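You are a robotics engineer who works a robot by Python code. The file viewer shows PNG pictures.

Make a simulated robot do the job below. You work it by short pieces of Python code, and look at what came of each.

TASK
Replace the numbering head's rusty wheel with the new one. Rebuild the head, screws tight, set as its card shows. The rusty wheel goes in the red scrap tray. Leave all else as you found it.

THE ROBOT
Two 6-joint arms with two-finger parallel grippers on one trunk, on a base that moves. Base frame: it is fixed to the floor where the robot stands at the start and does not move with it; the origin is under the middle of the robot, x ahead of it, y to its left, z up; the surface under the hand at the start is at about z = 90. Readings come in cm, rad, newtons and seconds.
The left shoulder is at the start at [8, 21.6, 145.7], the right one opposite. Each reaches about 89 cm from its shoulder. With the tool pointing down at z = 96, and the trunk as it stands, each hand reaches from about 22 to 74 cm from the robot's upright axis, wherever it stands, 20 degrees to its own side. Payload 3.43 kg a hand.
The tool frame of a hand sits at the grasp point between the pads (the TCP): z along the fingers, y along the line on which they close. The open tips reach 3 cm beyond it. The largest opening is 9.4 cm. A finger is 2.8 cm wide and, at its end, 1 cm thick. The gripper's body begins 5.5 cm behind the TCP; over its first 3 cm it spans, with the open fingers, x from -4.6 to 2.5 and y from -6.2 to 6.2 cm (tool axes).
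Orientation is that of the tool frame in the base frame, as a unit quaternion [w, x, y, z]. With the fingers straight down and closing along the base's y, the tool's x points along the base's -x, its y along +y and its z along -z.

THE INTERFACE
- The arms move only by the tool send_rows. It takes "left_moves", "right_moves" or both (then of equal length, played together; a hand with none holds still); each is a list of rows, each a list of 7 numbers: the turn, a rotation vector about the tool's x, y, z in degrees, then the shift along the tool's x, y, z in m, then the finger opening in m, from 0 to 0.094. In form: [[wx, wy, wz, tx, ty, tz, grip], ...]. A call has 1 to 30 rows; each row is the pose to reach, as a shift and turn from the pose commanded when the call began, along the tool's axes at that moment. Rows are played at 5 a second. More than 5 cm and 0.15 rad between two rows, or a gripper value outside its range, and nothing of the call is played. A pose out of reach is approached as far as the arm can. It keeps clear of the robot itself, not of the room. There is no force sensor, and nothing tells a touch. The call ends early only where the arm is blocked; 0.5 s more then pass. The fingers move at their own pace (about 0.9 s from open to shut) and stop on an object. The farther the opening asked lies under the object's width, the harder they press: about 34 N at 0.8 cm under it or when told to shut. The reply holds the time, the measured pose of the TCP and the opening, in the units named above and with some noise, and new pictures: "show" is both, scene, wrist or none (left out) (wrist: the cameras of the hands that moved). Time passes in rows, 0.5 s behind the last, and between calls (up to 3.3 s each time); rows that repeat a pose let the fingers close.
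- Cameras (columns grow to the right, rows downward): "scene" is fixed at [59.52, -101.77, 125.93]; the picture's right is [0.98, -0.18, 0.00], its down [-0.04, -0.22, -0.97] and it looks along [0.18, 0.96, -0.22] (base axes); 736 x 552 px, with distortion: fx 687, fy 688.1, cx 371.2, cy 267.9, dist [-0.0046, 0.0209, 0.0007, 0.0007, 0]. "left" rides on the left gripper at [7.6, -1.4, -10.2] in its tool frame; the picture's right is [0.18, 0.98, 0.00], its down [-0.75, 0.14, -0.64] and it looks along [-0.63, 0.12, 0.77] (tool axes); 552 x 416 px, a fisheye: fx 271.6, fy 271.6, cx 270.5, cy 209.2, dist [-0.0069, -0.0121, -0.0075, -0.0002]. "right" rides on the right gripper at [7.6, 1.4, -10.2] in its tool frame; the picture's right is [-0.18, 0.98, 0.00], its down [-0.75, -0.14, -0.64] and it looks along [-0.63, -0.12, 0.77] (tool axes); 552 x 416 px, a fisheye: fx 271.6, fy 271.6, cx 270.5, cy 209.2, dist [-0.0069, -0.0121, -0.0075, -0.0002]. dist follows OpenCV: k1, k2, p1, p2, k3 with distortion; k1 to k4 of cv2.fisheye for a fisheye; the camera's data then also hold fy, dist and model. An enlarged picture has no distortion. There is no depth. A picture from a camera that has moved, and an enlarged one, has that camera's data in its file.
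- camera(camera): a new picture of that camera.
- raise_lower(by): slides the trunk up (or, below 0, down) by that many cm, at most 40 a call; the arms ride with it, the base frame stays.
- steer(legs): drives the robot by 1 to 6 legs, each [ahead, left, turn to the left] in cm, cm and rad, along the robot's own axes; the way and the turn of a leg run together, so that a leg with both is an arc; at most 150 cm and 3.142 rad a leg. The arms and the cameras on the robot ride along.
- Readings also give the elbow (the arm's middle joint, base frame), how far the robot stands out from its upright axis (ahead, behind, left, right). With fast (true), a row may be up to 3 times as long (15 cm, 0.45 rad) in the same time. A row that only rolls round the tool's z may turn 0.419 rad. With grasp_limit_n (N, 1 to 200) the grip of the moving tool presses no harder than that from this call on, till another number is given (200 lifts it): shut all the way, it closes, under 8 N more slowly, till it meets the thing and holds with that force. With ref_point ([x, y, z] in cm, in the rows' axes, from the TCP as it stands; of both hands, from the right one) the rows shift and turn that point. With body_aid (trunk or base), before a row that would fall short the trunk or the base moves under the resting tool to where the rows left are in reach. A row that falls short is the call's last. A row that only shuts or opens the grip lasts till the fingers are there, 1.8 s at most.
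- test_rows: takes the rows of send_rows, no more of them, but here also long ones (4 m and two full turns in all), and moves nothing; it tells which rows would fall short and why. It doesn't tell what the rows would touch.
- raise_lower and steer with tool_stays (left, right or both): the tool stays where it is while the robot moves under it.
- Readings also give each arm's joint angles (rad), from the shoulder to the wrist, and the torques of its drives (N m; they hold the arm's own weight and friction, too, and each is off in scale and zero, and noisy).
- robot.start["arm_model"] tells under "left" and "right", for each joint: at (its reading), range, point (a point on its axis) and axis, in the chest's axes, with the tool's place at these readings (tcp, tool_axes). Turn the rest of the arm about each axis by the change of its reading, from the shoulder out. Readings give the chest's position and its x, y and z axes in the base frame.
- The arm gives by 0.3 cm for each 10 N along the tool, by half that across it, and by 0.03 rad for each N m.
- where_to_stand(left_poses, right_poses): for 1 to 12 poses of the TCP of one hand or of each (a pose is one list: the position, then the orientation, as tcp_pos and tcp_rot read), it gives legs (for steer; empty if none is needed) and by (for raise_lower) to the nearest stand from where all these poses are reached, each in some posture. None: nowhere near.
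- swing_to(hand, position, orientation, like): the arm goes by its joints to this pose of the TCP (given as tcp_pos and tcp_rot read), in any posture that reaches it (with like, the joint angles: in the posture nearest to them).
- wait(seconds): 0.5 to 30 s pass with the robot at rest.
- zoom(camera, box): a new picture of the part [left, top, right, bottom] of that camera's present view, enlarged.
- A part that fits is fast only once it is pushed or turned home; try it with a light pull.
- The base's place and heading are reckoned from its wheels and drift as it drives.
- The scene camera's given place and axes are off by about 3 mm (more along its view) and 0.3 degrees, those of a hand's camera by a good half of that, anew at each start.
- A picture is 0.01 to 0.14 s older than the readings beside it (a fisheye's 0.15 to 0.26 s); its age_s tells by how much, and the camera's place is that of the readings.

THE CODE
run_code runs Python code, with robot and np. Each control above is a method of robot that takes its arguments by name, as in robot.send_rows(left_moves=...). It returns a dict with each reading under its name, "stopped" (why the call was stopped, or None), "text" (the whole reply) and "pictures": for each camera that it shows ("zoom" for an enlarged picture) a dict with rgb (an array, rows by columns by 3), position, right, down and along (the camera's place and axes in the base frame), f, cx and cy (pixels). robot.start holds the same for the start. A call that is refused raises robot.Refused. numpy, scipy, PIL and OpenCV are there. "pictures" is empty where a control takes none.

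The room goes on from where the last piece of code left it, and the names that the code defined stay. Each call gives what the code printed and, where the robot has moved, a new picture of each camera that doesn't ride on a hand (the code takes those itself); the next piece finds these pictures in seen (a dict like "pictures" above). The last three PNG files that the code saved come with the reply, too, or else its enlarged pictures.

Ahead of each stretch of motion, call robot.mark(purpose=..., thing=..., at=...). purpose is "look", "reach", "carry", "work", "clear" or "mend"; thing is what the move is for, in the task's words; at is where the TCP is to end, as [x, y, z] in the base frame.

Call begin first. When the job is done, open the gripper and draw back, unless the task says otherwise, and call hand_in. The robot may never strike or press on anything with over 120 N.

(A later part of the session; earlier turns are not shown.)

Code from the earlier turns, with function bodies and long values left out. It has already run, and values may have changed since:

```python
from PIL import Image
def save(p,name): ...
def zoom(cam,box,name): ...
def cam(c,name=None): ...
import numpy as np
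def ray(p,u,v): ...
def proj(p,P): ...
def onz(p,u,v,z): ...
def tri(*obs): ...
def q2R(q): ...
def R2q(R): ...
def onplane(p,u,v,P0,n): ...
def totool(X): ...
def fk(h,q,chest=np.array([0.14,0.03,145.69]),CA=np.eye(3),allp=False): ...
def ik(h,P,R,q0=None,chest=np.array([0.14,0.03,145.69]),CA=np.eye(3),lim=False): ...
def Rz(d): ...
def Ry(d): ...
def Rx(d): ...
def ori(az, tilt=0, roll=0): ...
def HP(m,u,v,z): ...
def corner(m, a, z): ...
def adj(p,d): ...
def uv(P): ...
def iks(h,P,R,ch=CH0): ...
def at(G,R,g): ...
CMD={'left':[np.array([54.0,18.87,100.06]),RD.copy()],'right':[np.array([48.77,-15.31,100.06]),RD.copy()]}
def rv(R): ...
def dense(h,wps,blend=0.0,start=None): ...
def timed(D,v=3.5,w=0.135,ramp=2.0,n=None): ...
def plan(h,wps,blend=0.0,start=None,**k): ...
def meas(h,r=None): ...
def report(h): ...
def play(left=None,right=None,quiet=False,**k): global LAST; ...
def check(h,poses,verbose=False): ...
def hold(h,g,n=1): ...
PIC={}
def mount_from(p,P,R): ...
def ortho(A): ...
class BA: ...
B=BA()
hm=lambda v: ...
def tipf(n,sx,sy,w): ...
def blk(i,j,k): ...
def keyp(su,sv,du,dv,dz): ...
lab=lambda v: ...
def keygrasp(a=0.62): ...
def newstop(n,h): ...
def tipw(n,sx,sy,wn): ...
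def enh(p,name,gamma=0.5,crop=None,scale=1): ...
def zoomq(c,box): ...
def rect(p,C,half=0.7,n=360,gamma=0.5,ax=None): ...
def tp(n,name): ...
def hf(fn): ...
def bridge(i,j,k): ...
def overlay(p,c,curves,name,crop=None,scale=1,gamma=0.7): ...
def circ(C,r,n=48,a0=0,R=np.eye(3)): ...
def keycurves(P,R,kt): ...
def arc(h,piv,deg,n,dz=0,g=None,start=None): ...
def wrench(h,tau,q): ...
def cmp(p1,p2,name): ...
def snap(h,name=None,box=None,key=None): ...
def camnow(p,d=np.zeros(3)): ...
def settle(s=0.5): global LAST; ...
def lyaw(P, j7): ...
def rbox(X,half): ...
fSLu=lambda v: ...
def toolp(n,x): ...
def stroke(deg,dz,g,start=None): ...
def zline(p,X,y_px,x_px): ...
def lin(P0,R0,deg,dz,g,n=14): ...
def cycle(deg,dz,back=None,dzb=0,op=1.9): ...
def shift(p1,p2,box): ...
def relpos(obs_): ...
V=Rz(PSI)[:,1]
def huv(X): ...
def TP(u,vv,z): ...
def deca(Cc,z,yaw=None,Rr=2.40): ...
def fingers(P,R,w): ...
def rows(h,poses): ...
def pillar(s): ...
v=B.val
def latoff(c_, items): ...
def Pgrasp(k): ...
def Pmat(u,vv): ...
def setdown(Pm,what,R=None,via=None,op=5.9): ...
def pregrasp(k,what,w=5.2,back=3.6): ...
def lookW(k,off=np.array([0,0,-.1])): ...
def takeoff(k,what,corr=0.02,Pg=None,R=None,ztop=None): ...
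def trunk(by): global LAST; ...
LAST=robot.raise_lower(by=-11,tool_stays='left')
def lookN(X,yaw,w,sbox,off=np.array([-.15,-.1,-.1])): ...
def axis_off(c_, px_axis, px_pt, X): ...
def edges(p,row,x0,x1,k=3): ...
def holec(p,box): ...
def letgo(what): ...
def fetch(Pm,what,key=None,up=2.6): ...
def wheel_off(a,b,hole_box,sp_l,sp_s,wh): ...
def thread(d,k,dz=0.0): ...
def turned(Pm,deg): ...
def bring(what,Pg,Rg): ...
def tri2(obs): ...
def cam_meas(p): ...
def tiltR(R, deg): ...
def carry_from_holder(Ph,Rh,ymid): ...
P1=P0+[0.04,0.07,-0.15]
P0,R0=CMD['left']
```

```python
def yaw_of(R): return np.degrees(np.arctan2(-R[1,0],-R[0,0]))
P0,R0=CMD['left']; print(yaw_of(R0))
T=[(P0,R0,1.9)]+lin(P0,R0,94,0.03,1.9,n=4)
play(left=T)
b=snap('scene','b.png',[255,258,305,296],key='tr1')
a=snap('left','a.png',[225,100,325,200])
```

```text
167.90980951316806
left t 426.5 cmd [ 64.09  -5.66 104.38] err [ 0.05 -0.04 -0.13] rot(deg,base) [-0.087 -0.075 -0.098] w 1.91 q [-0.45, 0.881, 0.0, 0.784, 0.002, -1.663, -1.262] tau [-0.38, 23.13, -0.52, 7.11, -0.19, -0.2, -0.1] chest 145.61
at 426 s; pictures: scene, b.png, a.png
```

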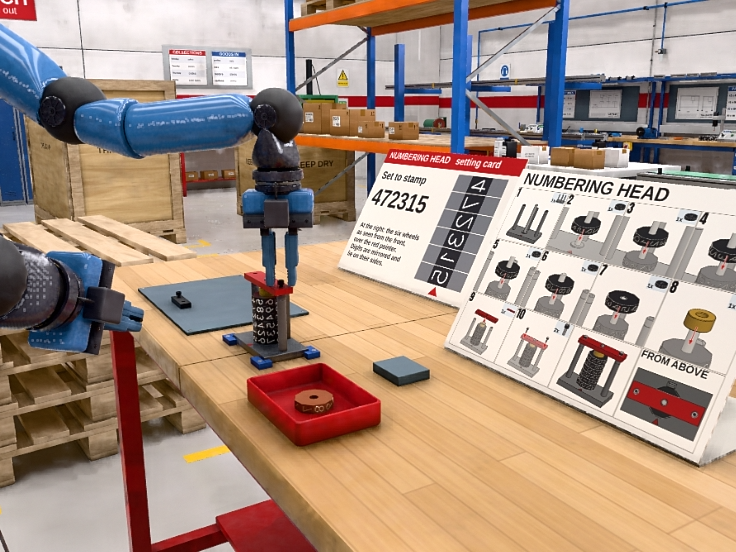

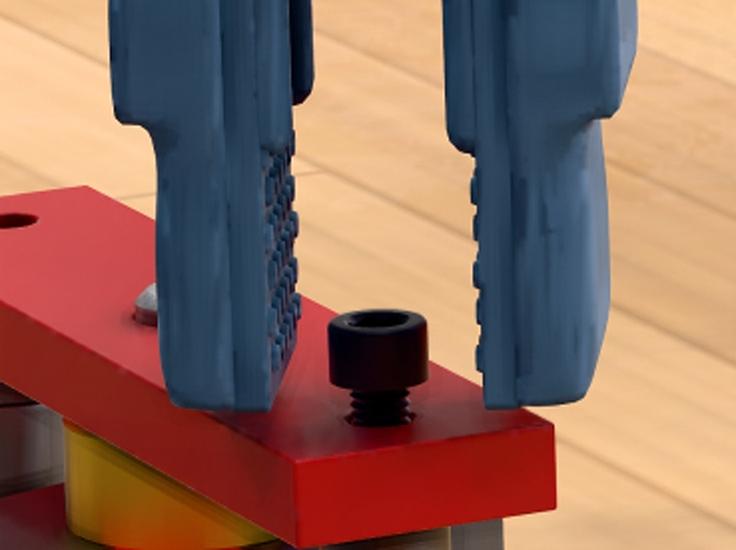

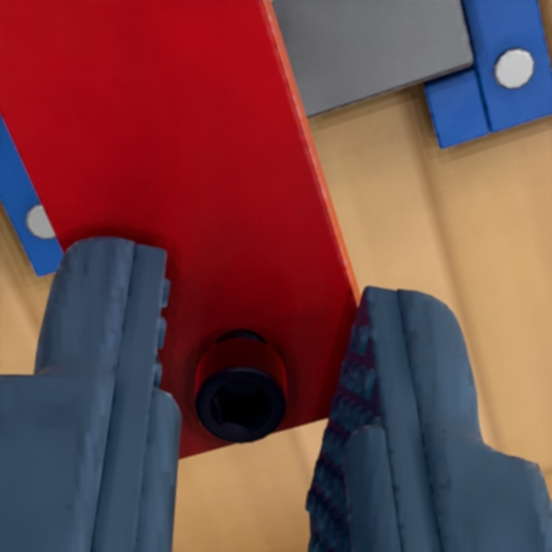

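```python
P0,R0=CMD['left']
T=lin(P0,R0,236,0.05,1.9,n=10); P1,R1,_=T[-1]
T+=[(P1,R1,0.)]+lin(P1,R1,-330,-0.092,0.,n=14)
play(left=T)
play(left=cycle(-330,-.092))
P0,R0=CMD['left']
play(left=[(P0,R0,1.9)]+lin(P0,R0,94,0.0,1.9,n=4))
b=snap('scene','b.png',[255,258,305,296],key='tr2')
```

```text
left t 432.9 cmd [ 64.09   -5.66  104.338] err [ 0.06  -0.03  -0.058] rot(deg,base) [ 0.114 -0.012 -0.084] w 0.89 q [-0.452, 0.878, 0.0, 0.791, -0.002, -1.667, -2.904] tau [-1.65, 24.13, -0.71, 6.2, 0.02, -0.48, -0.06] chest 145.61
left t 440.3 cmd [ 64.09   -5.66  104.246] err [ 0.08   0.12  -0.206] rot(deg,base) [ 0.252  0.204 -0.084] w 0.84 q [-0.452, 0.887, 0.0, 0.768, -0.002, -1.66, -2.901] tau [-3.63, 26.15, -0.08, 7.84, 0.23, 0.39, -0.12] chest 145.63
left t 442.2 cmd [ 64.09   -5.66  104.246] err [-0.2    0.05  -0.066] rot(deg,base) [0.087 0.075 0.225] w 1.91 q [-0.452, 0.88, 0.0, 0.785, 0.0, -1.667, -1.26] tau [-1.6, 23.65, -0.04, 7.0, -0.13, -0.16, -0.13] chest 145.64
at 442 s; pictures: scene, b.png
```

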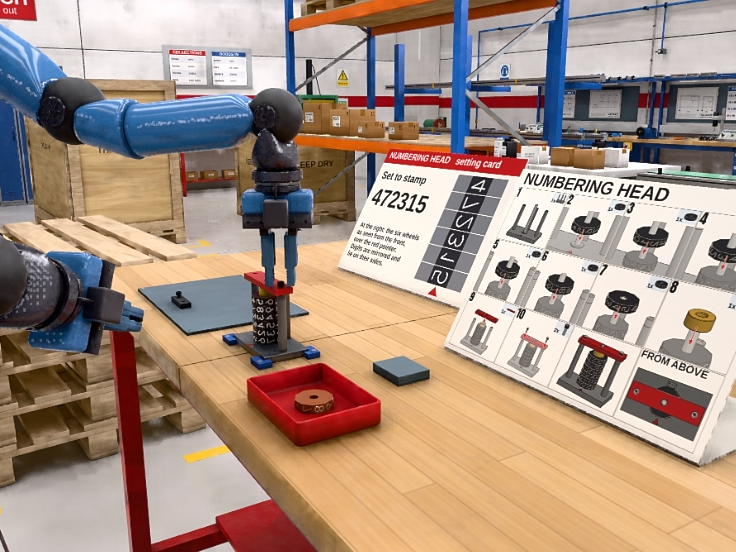

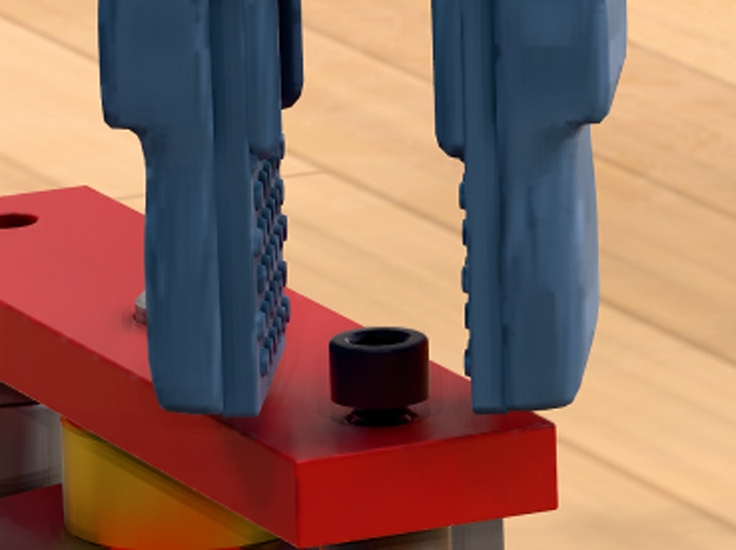

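```python
P0,R0=CMD['left']
T=lin(P0,R0,236,0.0,1.9,n=10); P1,R1,_=T[-1]
T+=[(P1,R1,0.)]+lin(P1,R1,-330,-0.092,0.,n=14)
play(left=T)
play(left=cycle(-330,-.092))
P0,R0=CMD['left']
play(left=[(P0,R0,1.9)]+lin(P0,R0,94,0.03,1.9,n=4))
b=snap('scene','b.png',[255,258,305,296],key='tr3')
```

```text
left t 448.4 cmd [ 64.09   -5.66  104.154] err [ 0.    -0.01  -0.034] rot(deg,base) [0.252 0.204 0.03 ] w 0.87 q [-0.452, 0.888, 0.0, 0.763, -0.002, -1.656, -2.901] tau [-2.76, 24.07, 0.01, 6.83, 0.23, 0.24, -0.15] chest 145.65
left t 456.1 cmd [ 64.09   -5.66  104.062] err [ 0.05   0.04  -0.062] rot(deg,base) [ 0.216 -0.138 -0.084] w 0.81 q [-0.454, 0.883, 0.0, 0.773, -0.003, -1.655, -2.901] tau [-3.43, 23.84, 0.02, 7.69, 0.43, -0.41, 0.01] chest 145.52
left t 458.0 cmd [ 64.09   -5.66  104.092] err [-0.08  -0.04  -0.052] rot(deg,base) [-0.011 -0.162  0.225] w 1.93 q [-0.454, 0.88, 0.0, 0.778, -0.002, -1.656, -1.255] tau [-1.61, 24.29, -0.35, 7.09, -0.2, -0.03, -0.18] chest 145.62
at 458 s; pictures: scene, b.png
```

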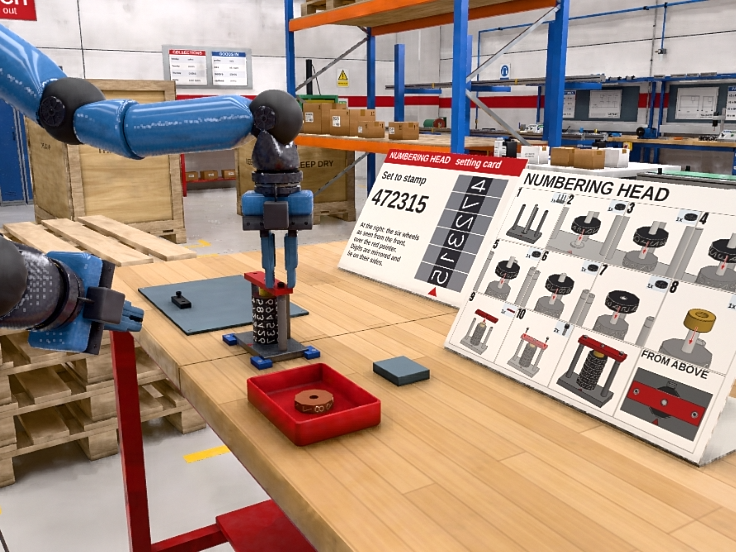

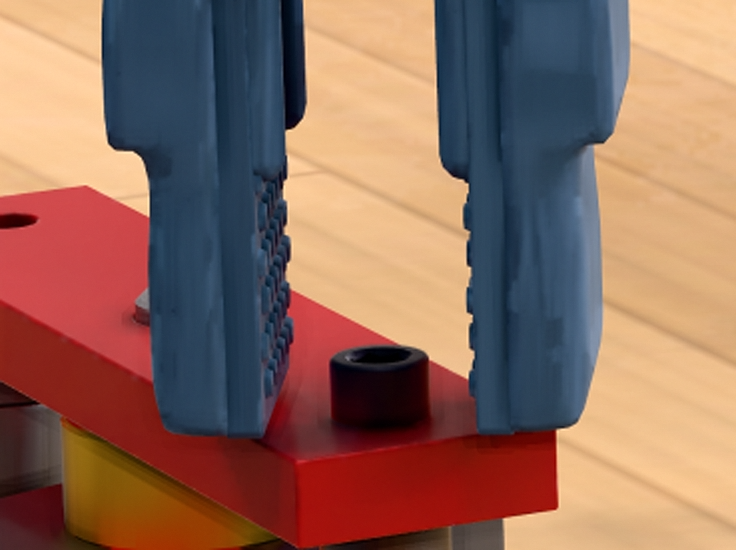

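```python
robot.mark(purpose='reach',thing='left screw',at=[46.52,25.55,95.27])
P0,R0=CMD['left']; print(yaw_of(R0))
Ph1=np.array([46.50,25.56,96.2]); R21=ori(21)
T=[(P0+[0,0,0.7],R0,1.9)]
T+=plan('left',[(P0+[0,0,1.3],ori(-92)),(np.array([59,5,105.0]),ori(-58)),(np.array([52.5,17.5,100.2]),ori(-15)),(Ph1+[0,0,1.2],ori(19)),(Ph1,R21)],blend=0.8,start=T[-1])
check('left',T); print([np.round(t[0],1).tolist() for t in T])
play(left=T); settle()
a=snap('left','a.png',[235,115,308,188])
b=snap('scene','b.png',[158,276,204,311])
c=snap('scene','c.png',[230,245,310,305])
```

```text
-98.09019048683184
check left 19 rows; margin 0.034 err 0.0 max dq 0.15 end q [ 0.103  0.105  0.     1.793 -0.    -1.898  0.263]
[[64.1, -5.7, 104.8], [64.1, -5.7, 105.0], [63.8, -5.2, 105.3], [62.8, -2.9, 105.3], [61.7, -0.6, 105.2], [60.5, 1.8, 105.1], [59.4, 4.1, 105.0], [58.3, 6.3, 104.5], [57.2, 8.5, 103.7], [56.1, 10.7, 102.8], [54.9, 12.8, 102.0], [53.8, 15.0, 101.2], [52.7, 17.1, 100.3], [51.4, 19.0, 99.7], [50.1, 20.8, 99.1], [48.8, 22.5, 98.5], [47.4, 24.3, 97.8], [46.6, 25.4, 97.0], [46.5, 25.6, 96.2]]
left t 462.3 cmd [46.5  25.56 96.2 ] err [-0.05  0.05 -0.18] rot(deg,base) [ 0.338  0.063 -0.155] w 1.93 q [0.103, 0.101, 0.0, 1.792, -0.003, -1.892, 0.262] tau [-1.56, 11.93, -0.27, 6.68, 0.01, -0.13, -0.09] chest 145.62
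at 463 s; pictures: scene, a.png, b.png, c.png
```

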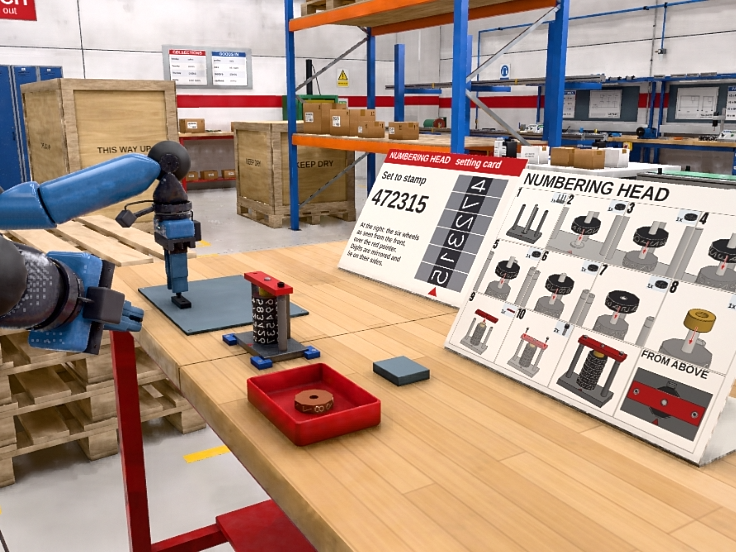

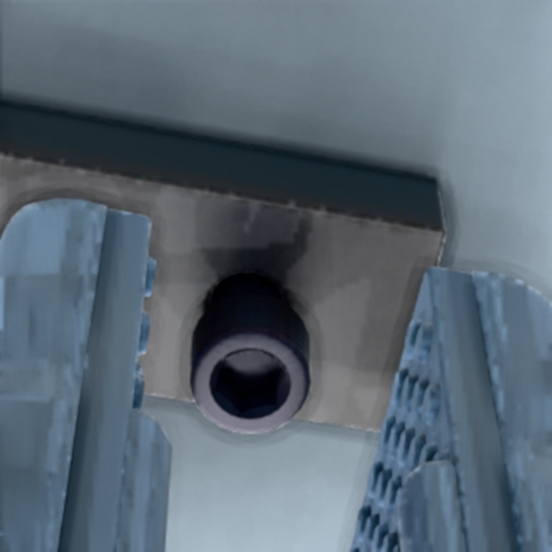

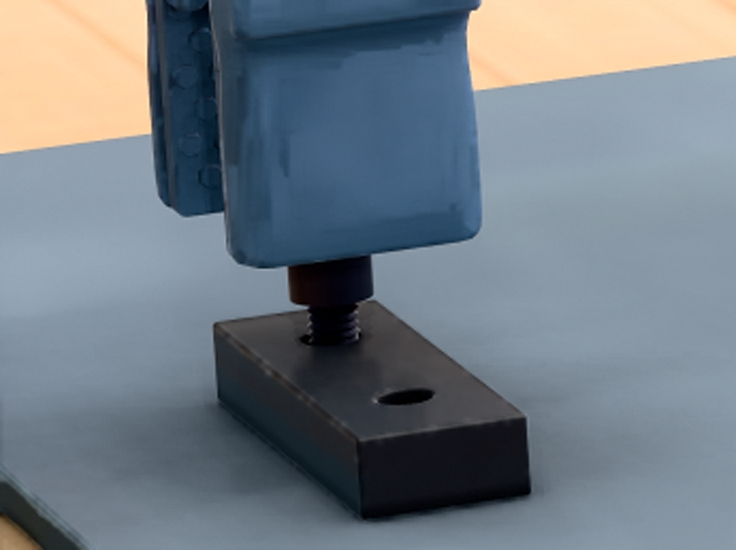

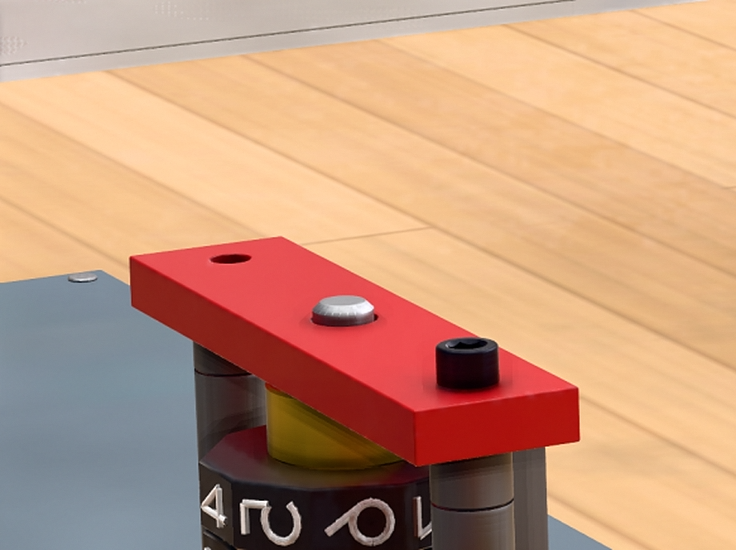

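```python
P0,R0=CMD['left']
Pg=np.r_[P0[:2]+[0.03,-0.03],95.28]
play(left=[(Pg+[0,0,0.45],R0,1.9),(Pg,R0,1.9),(Pg,R0,0.)])
a=snap('left','a.png',[235,115,308,188],key='g1l')
b=snap('scene','b.png',[158,276,204,311])
Ph=np.array([64.07,-5.68,105.8])+2*4.903*V
y0=lyaw(Ph,2.86); print(Ph,y0)
```

```text
left t 464.1 cmd [46.53 25.53 95.28] err [ 0.1  -0.07 -0.09] rot(deg,base) [ 0.134 -0.092 -0.021] w 0.84 q [0.103, 0.099, 0.0, 1.766, -0.003, -1.866, 0.262] tau [-1.7, 12.04, -0.05, 7.09, -0.11, -0.14, -0.02] chest 145.62
[ 60.535   3.467 105.8  ] 144.86330317785752
at 464 s; pictures: scene, a.png, b.png
```

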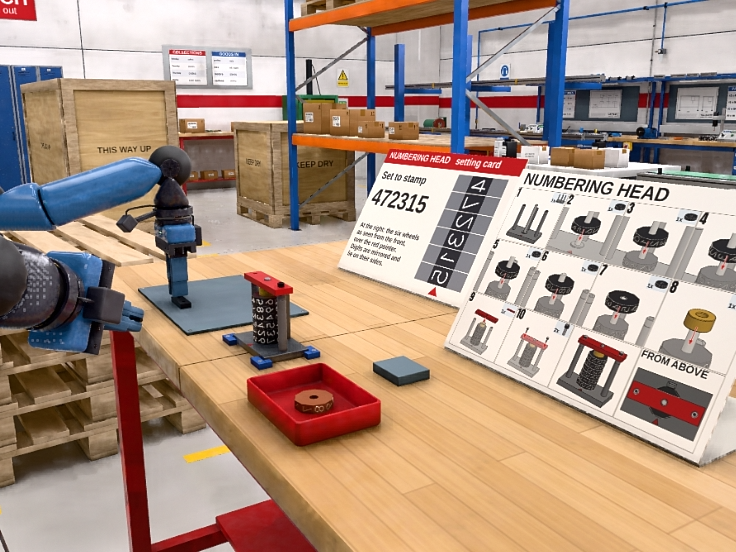

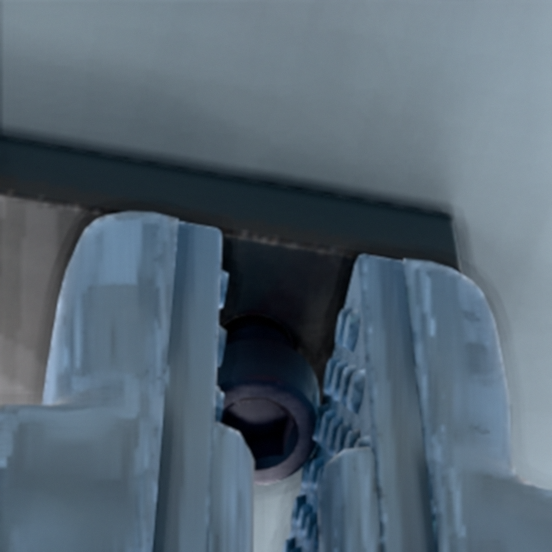

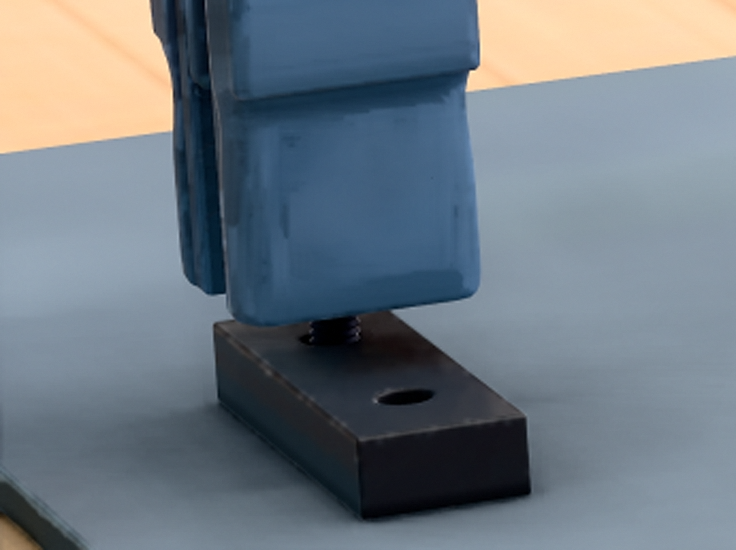

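```python
robot.mark(purpose='carry',thing='left screw',at=list(Ph))
Rh=ori(y0); P0,R0=CMD['left']
Ph=np.array([60.52,3.49,105.82])
T=[(P0+[0,0,0.6],R0,0.),(P0+[0,0,1.7],R0,0.)]
T+=plan('left',[(P0+[0,0,2.6],ori(27)),(np.array([52.5,17.5,101.3]),tiltR(ori(75),3)),(np.array([58.0,8,105.9]),tiltR(ori(122),3)),(Ph+[0,0,0.5],ori(y0-3)),(Ph,Rh)],blend=0.6,start=T[-1])
check('left',T); print([np.round(t[0],1).tolist() for t in T])
play(left=T); settle()
a=snap('left','a.png',[225,100,325,200])
b=snap('scene','b.png',[232,245,282,283])
c=snap('right','c.png',rbox(np.array([60.4,3.45,101.3]),20))
print(meas('left')[0])
```

```text
check left 21 rows; margin 0.027 err 0.0 max dq 0.16 end q [-0.331  0.636  0.     1.291  0.    -1.928  2.859]
[[46.5, 25.5, 95.9], [46.5, 25.5, 97.0], [46.5, 25.5, 97.3], [46.7, 25.3, 98.0], [47.6, 24.1, 98.5], [48.5, 22.9, 99.0], [49.4, 21.7, 99.5], [50.3, 20.4, 100.1], [51.2, 19.2, 100.6], [52.1, 18.0, 101.1], [53.0, 16.6, 101.7], [53.9, 15.1, 102.4], [54.7, 13.7, 103.2], [55.6, 12.2, 103.9], [56.4, 10.7, 104.6], [57.3, 9.2, 105.3], [58.1, 7.7, 105.9], [59.1, 6.1, 106.1], [60.0, 4.5, 106.2], [60.5, 3.5, 106.1], [60.5, 3.5, 105.8]]
left t 468.8 cmd [ 60.52   3.49 105.82] err [ 0.    0.12 -0.24] rot(deg,base) [ 0.144  0.075 -0.029] w 0.84 q [-0.332, 0.632, 0.0, 1.299, -0.003, -1.929, 2.859] tau [-2.05, 20.71, -0.08, 7.23, -0.13, -0.2, -0.04] chest 145.62
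[ 60.53   3.58 105.58]
at 469 s; pictures: scene, a.png, b.png, c.png
```

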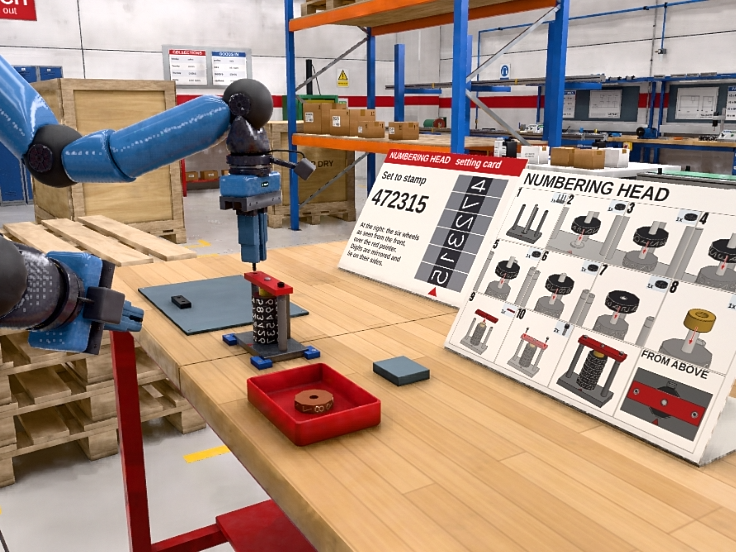

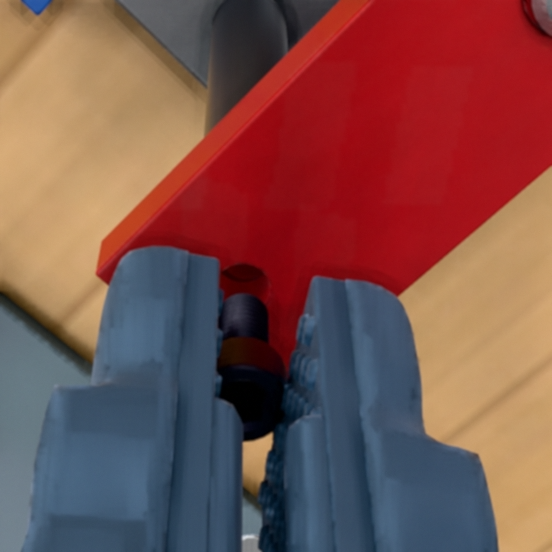

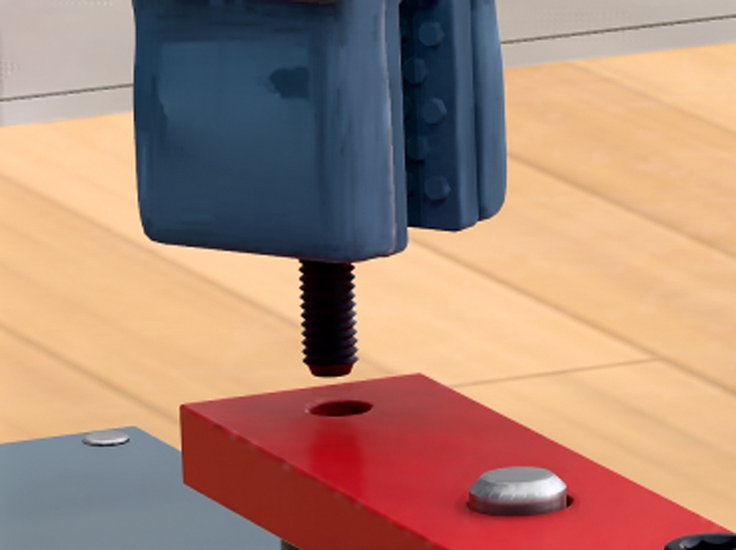

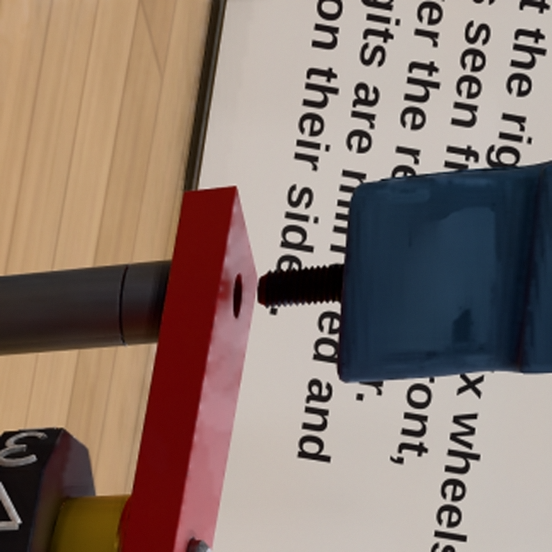

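```python
ca=camnow(a); cc_=camnow(c); cb=B.camof(v,b,'scene')
X=np.array([60.42,3.5,100.88])
d,res=relpos([(cb,(331.5,371),(340.5,408),X),(cc_,(261,290),(237.5,296),X)]); print(d,res)
print(axis_off(ca,(243,288),(245,312),X))
print(tri2([(cb,(340.5,408)),(cc_,(237.5,296))]))
```

```text
[-0.079 -0.002  0.411] [ 0.003  0.159  0.245 -0.012]
(array([-0.425, -0.905]), 0.027210226845558072)
[ 60.45    3.534 100.894]
at 469 s; pictures: none, as the robot has not moved
```

```python
P0,R0=CMD['left']
P1=P0+[0.045,0.0,-0.3]
play(left=[(P1,R0,0.)]); settle()
a=snap('left','a.png',[225,100,325,200])
b=snap('scene','b.png',[232,245,282,283])
c=snap('right','c.png',rbox(np.array([60.4,3.45,101.3]),20))
print(meas('left')[0])
```

```text
left t 469.7 cmd [ 60.565   3.49  105.52 ] err [ 0.015  0.17  -0.19 ] rot(deg,base) [ 0.253  0.04  -0.139] w 0.84 q [-0.33, 0.634, 0.0, 1.285, -0.003, -1.918, 2.857] tau [-1.31, 20.5, 0.16, 6.83, -0.12, 0.13, -0.12] chest 145.62
[ 60.58   3.67 105.35]
at 470 s; pictures: scene, a.png, b.png, c.png
```

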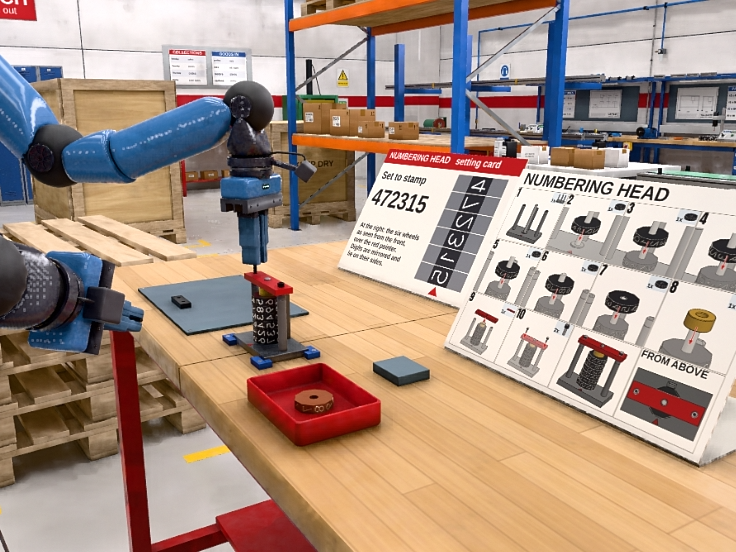

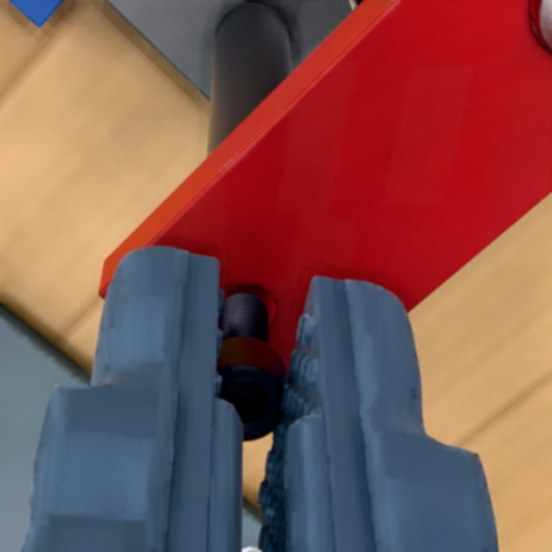

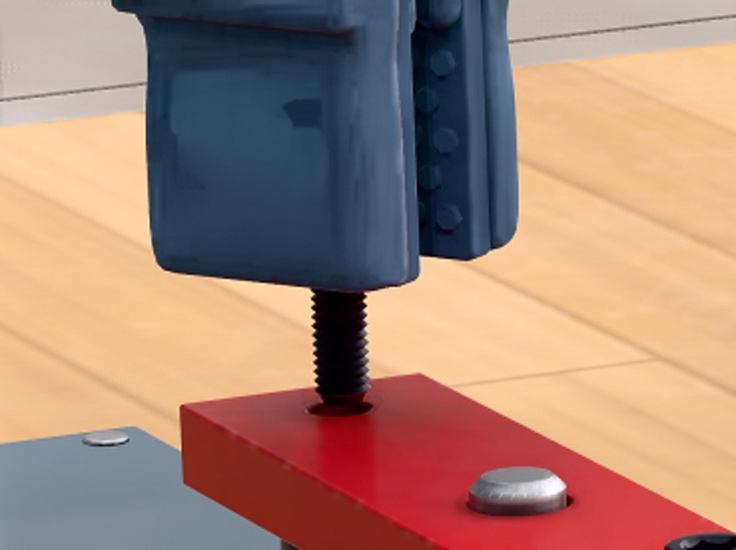

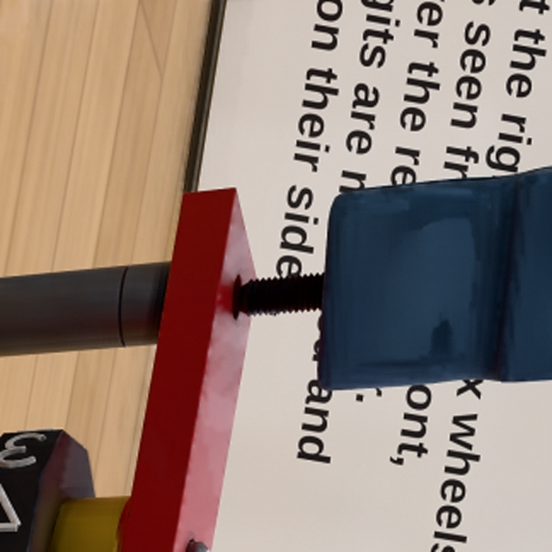

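```python
P0,R0=CMD['left']
play(left=[(np.r_[P0[:2]+[-0.03*k,-0.02*k],z],R0,0.) for k,z in ((0.3,105.3),(0.7,105.05),(1,104.8),(1,104.6),(1,104.43))])
b=snap('scene','b.png',[232,245,282,283])
c=snap('right','c.png',rbox(np.array([60.4,3.45,101.3]),20))
```

```text
left t 471.4 cmd [ 60.535   3.47  104.43 ] err [ 0.075  0.01  -0.13 ] rot(deg,base) [0.178 0.184 0.114] w 0.84 q [-0.332, 0.627, 0.0, 1.262, -0.002, -1.892, 2.859] tau [-1.42, 20.65, -0.31, 6.92, -0.11, 0.59, -0.19] chest 145.62
at 471 s; pictures: scene, b.png, c.png
```

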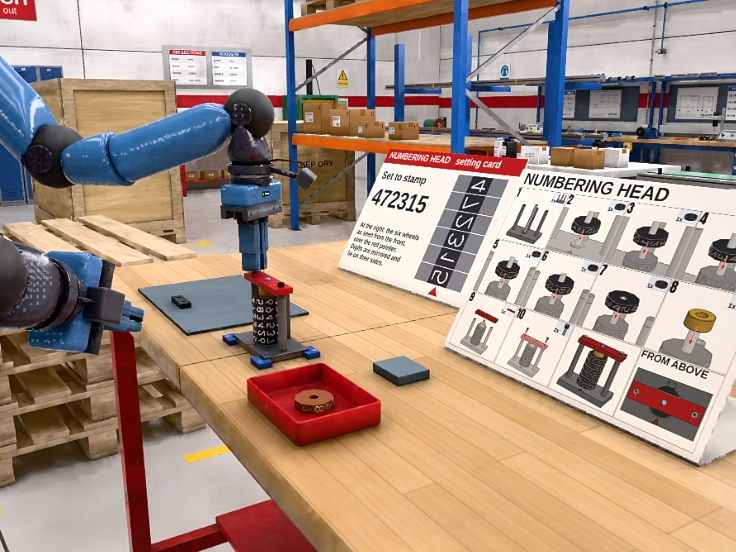

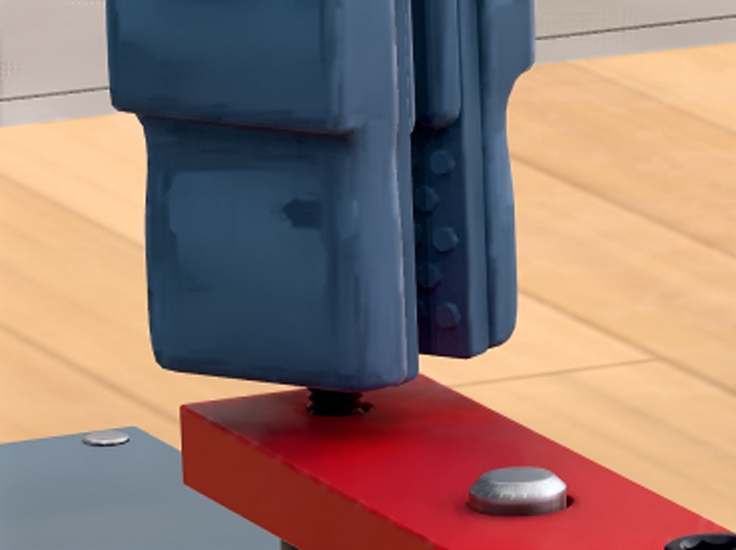

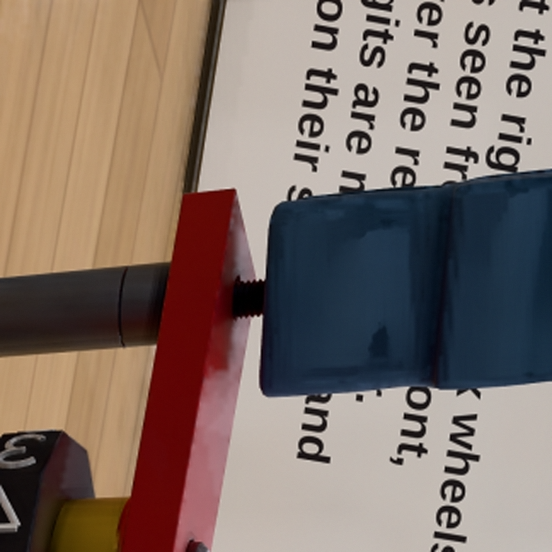

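```python
robot.mark(purpose='work',thing='left screw',at=[60.51,3.47,103.95])
P0,R0=CMD['left']
T=lin(P0,R0,-330,-0.17,0.,n=14); T=[(p+np.array([-0.03,0,0])*min(1,(i+1)/4),r,g) for i,(p,r,g) in enumerate(T)]
play(left=T)
P0,R0=CMD['left']
play(left=[(P0,R0,1.9)]+lin(P0,R0,94,0.03,1.9,n=4))
b=snap('scene','b.png',[232,245,282,283],key='tl1')
```

```text
left t 474.7 cmd [ 60.505   3.47  104.26 ] err [-0.005  0.07   0.05 ] rot(deg,base) [ 0.109 -0.12  -0.365] w 0.84 q [-0.332, 0.623, 0.0, 1.264, -0.002, -1.887, -2.908] tau [-1.26, 18.95, -0.71, 5.71, -0.17, -0.03, -0.07] chest 145.67
left t 476.5 cmd [ 60.505   3.47  104.29 ] err [0.065 0.    0.01 ] rot(deg,base) [0.    0.    0.002] w 1.94 q [-0.332, 0.627, 0.0, 1.26, 0.0, -1.887, -1.26] tau [-1.92, 20.94, -0.89, 7.1, -0.16, 0.08, 0.0] chest 145.67
at 476 s; pictures: scene, b.png
```

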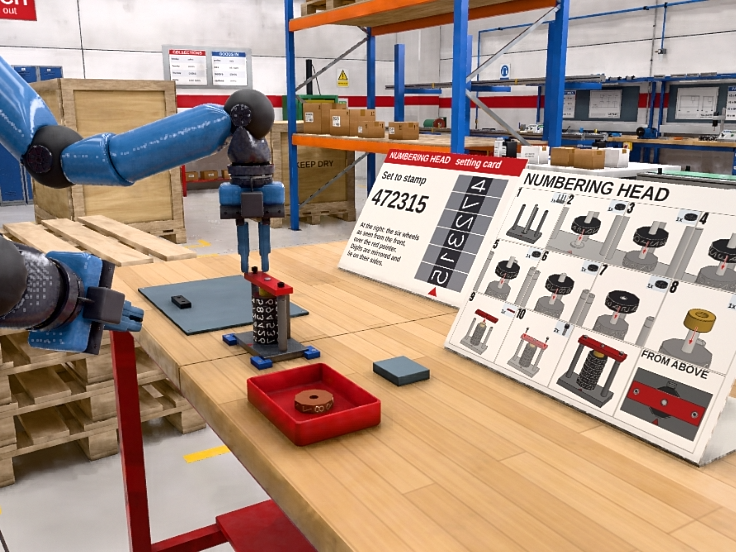

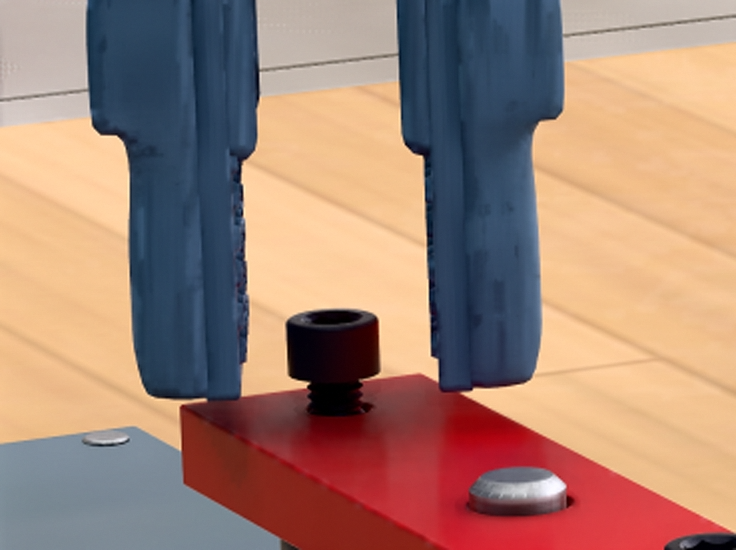

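```python
P0,R0=CMD['left']
T=lin(P0,R0,236,0.08,1.9,n=10); P1,R1,_=T[-1]
T+=[(P1,R1,0.)]+lin(P1,R1,-330,-0.092,0.,n=14)
play(left=T)
play(left=cycle(-330,-.092))
play(left=cycle(-330,-.092))
play(left=cycle(-330,-.092))
P0,R0=CMD['left']
play(left=[(P0,R0,1.9)]+lin(P0,R0,94,0.03,1.9,n=4))
b=snap('scene','b.png',[232,245,282,283],key='tl2')
```

```text
left t 482.9 cmd [ 60.505   3.47  104.278] err [ 0.045  0.06  -0.008] rot(deg,base) [ 0.114 -0.005 -0.251] w 0.86 q [-0.333, 0.623, 0.0, 1.26, -0.003, -1.885, -2.904] tau [-3.45, 20.85, 0.0, 7.13, 0.36, -0.28, -0.17] chest 145.69
left t 490.6 cmd [ 60.505   3.47  104.186] err [0.095 0.06  0.034] rot(deg,base) [ 0.234  0.104 -0.136] w 0.82 q [-0.332, 0.627, 0.0, 1.253, -0.002, -1.881, -2.901] tau [-2.64, 21.7, 0.35, 7.65, 0.39, 0.15, -0.1] chest 145.69
left t 498.3 cmd [ 60.505   3.47  104.094] err [ 0.035 -0.02  -0.214] rot(deg,base) [ 0.12   0.109 -0.022] w 0.91 q [-0.332, 0.623, 0.0, 1.255, 0.0, -1.88, -2.899] tau [-1.36, 22.23, -0.33, 7.0, -0.05, 0.11, 0.02] chest 145.63
left t 505.8 cmd [ 60.505   3.47  104.002] err [ 0.005  0.    -0.172] rot(deg,base) [-0.104  0.234 -0.136] w 0.84 q [-0.33, 0.623, 0.0, 1.253, 0.0, -1.88, -2.904] tau [-1.56, 20.53, 0.08, 7.18, -0.15, 0.06, -0.04] chest 145.64
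left t 507.7 cmd [ 60.505   3.47  104.032] err [-0.005  0.    -0.152] rot(deg,base) [-0.162  0.002  0.002] w 1.94 q [-0.33, 0.62, 0.0, 1.262, 0.003, -1.88, -1.258] tau [-2.19, 19.71, -0.14, 6.84, -0.18, -0.15, -0.14] chest 145.64
at 508 s; pictures: scene, b.png
```

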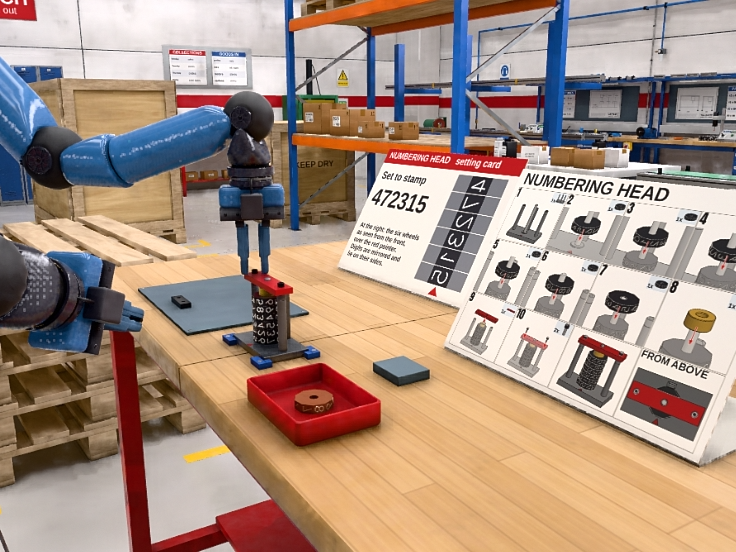

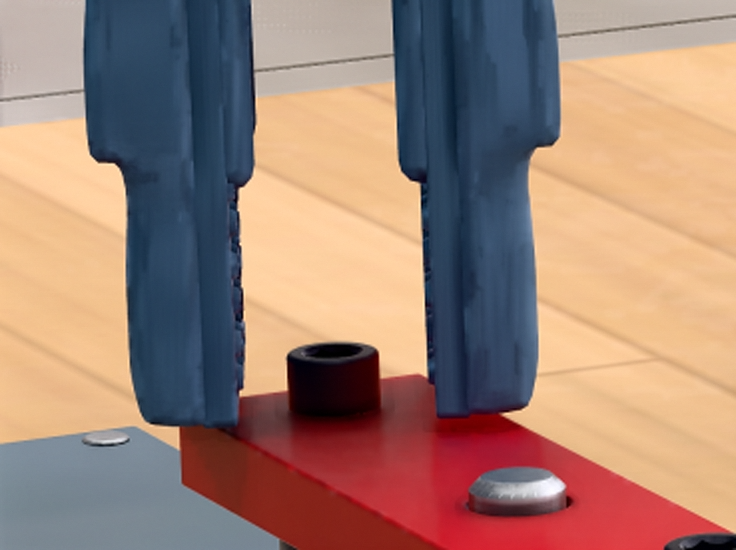

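```python
def j7(h='left'):
    r=LAST; ks=[k for k in r if h in k]; return ks
print(j7())
P0,R0=CMD['left']
T=lin(P0,R0,70,0.02,1.9,n=3); P1,R1,_=T[-1]
T+=[(P1,R1,0.)]+lin(P1,R1,-46,-0.012,0.,n=2)
play(left=T)
```

```text
['left_tcp_pos', 'left_tcp_rot', 'left_gripper_width', 'left_joint angles', 'left_joint torques', 'left_elbow', "left joints allow a turn about the tool's z of", 'trunk travel left (down, up)']
left t 510.1 cmd [ 60.505   3.47  104.04 ] err [ 0.005 -0.13   0.04 ] rot(deg,base) [-0.032  0.159 -0.434] w 0.87 q [-0.332, 0.627, 0.0, 1.251, 0.002, -1.881, -0.846] tau [-0.5, 20.29, -0.12, 7.34, -0.58, 0.04, -0.03] chest 145.64
at 510 s; pictures: scene
```

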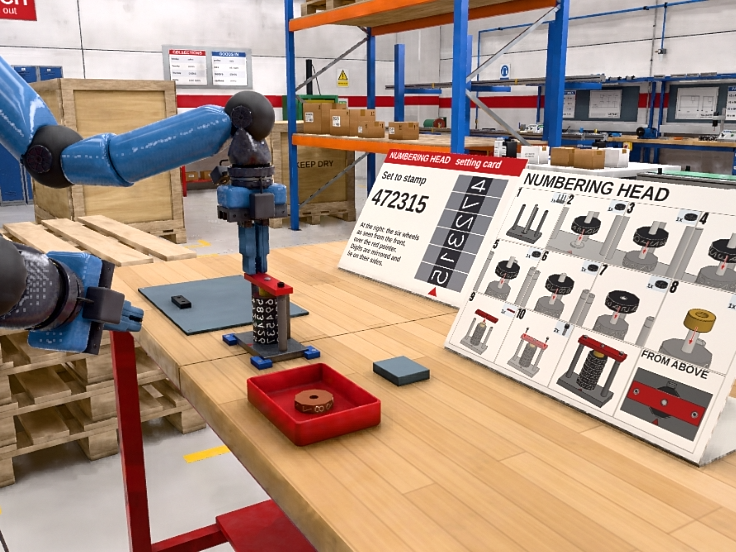

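```python
def seat(nmax,step=36):
    for k in range(nmax):
        P0,R0=CMD['left']
        r=play(left=lin(P0,R0,-step,-0.008,0.,n=2))
        if r['left_joint torques'][6]<-0.27: return k+1
    return None
print(seat(3,38))
```

```text
left t 511.0 cmd [ 60.505   3.47  104.032] err [-0.005 -0.16  -0.062] rot(deg,base) [0.112 0.23  0.022] w 0.87 q [-0.333, 0.623, 0.0, 1.257, 0.0, -1.881, -1.503] tau [-0.35, 19.79, -0.35, 6.18, -0.44, -0.01, -0.19] chest 145.64
left t 511.8 cmd [ 60.505   3.47  104.024] err [-0.015  0.    -0.104] rot(deg,base) [ 0.181  0.181 -0.392] w 0.87 q [-0.333, 0.623, 0.0, 1.255, -0.002, -1.883, -2.171] tau [-0.69, 21.14, -0.43, 7.19, -0.3, 0.6, -0.17] chest 145.64
left t 512.6 cmd [ 60.505   3.47  104.016] err [-0.185  0.09  -0.156] rot(deg,base) [ 0.116  0.113 -0.238] w 0.87 q [-0.332, 0.621, 0.0, 1.26, -0.002, -1.883, -2.833] tau [-2.42, 20.67, -0.16, 7.3, -0.15, 0.7, -0.32] chest 145.64
3
at 513 s; pictures: scene
```

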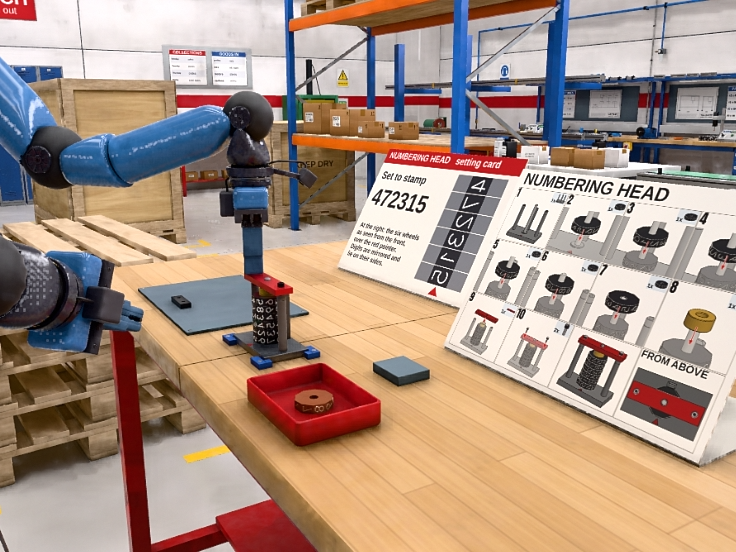

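```python
r=robot.camera(camera='left'); print([k for k in r])
def tauavg(h,n=8):
    out=[]
    for i in range(n):
        r=robot.camera(camera='scene')
        if h+'_joint torques' in r: out.append(r[h+'_joint torques'])
    return np.round(np.mean(out,0),2),np.round(np.std(out,0),2)
if 'left_joint torques' in r: print(tauavg('left'))
a=snap('left','a.png',[235,115,308,188]); 
Image.fromarray(((np.asarray(a['rgb'])/255.)**0.45*255).astype(np.uint8)).save('a.png')
c=snap('right','c.png',rbox(np.array([60.4,3.45,101.3]),20))
```

```text
['stopped', 'text', 'taken', 'pictures']
at 513 s; pictures: a.png, c.png
```

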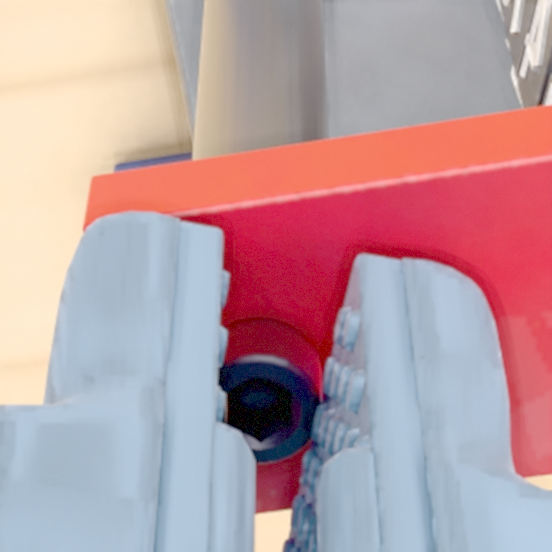

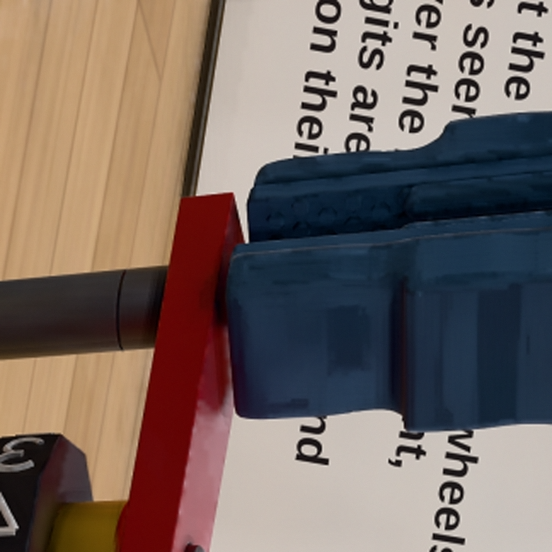

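```python
P0,R0=CMD['left']
play(left=[(P0,R0,1.9)]+lin(P0,R0,90,0.1,1.9,n=4)); settle()
b=snap('scene','b.png',[232,245,282,283],key='tl3')
a=snap('left',None,[235,115,308,188],key='tl3l'); Image.fromarray(((np.asarray(a['rgb'])/255.)**0.45*255).astype(np.uint8)).save('a.png')
for k1,k2 in (('tl1','tl2'),('tl2','tl3')):
    bx=[280,300,388,335] if k1=='tl1' else [280,334,388,369]
    print(k1,k2,shift(PIC[k1],PIC[k2],bx),shift(PIC[k1],PIC[k2],[460,460,580,520]))
def topedge(p,x0,x1,y0,y1):
    g=np.asarray(p['rgb']).astype(float).mean(2)[y0:y1,x0:x1].mean(1); hi,lo=g[:3].mean(),g.min(); m=(hi+lo)/2
    i=np.argmax(g<m); return y0+i-1+(g[i-1]-m)/(g[i-1]-g[i])
print([topedge(PIC[k],325,343,y,y+22) for k,y in (('tl1',296),('tl2',330),('tl3',332))])
```

```text
left t 514.3 cmd [ 60.505   3.47  104.116] err [-0.055  0.01  -0.196] rot(deg,base) [-0.08   0.082  0.164] w 1.85 q [-0.33, 0.621, 0.0, 1.257, 0.003, -1.88, -1.257] tau [-1.16, 20.97, -0.04, 6.52, -0.13, -0.04, -0.18] chest 145.52
tl1 tl2 (array([ 0.528, 33.292], dtype=float32), 0.99) (array([-0.647,  0.158], dtype=float32), 0.99)
tl2 tl3 (array([0.442, 3.85 ], dtype=float32), 1.0) (array([ 0.057, -0.178], dtype=float32), 1.0)
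[np.float64(309.44173358039944), np.float64(342.62343652282675), np.float64(346.4120904476234)]
at 515 s; pictures: scene, b.png, a.png
```

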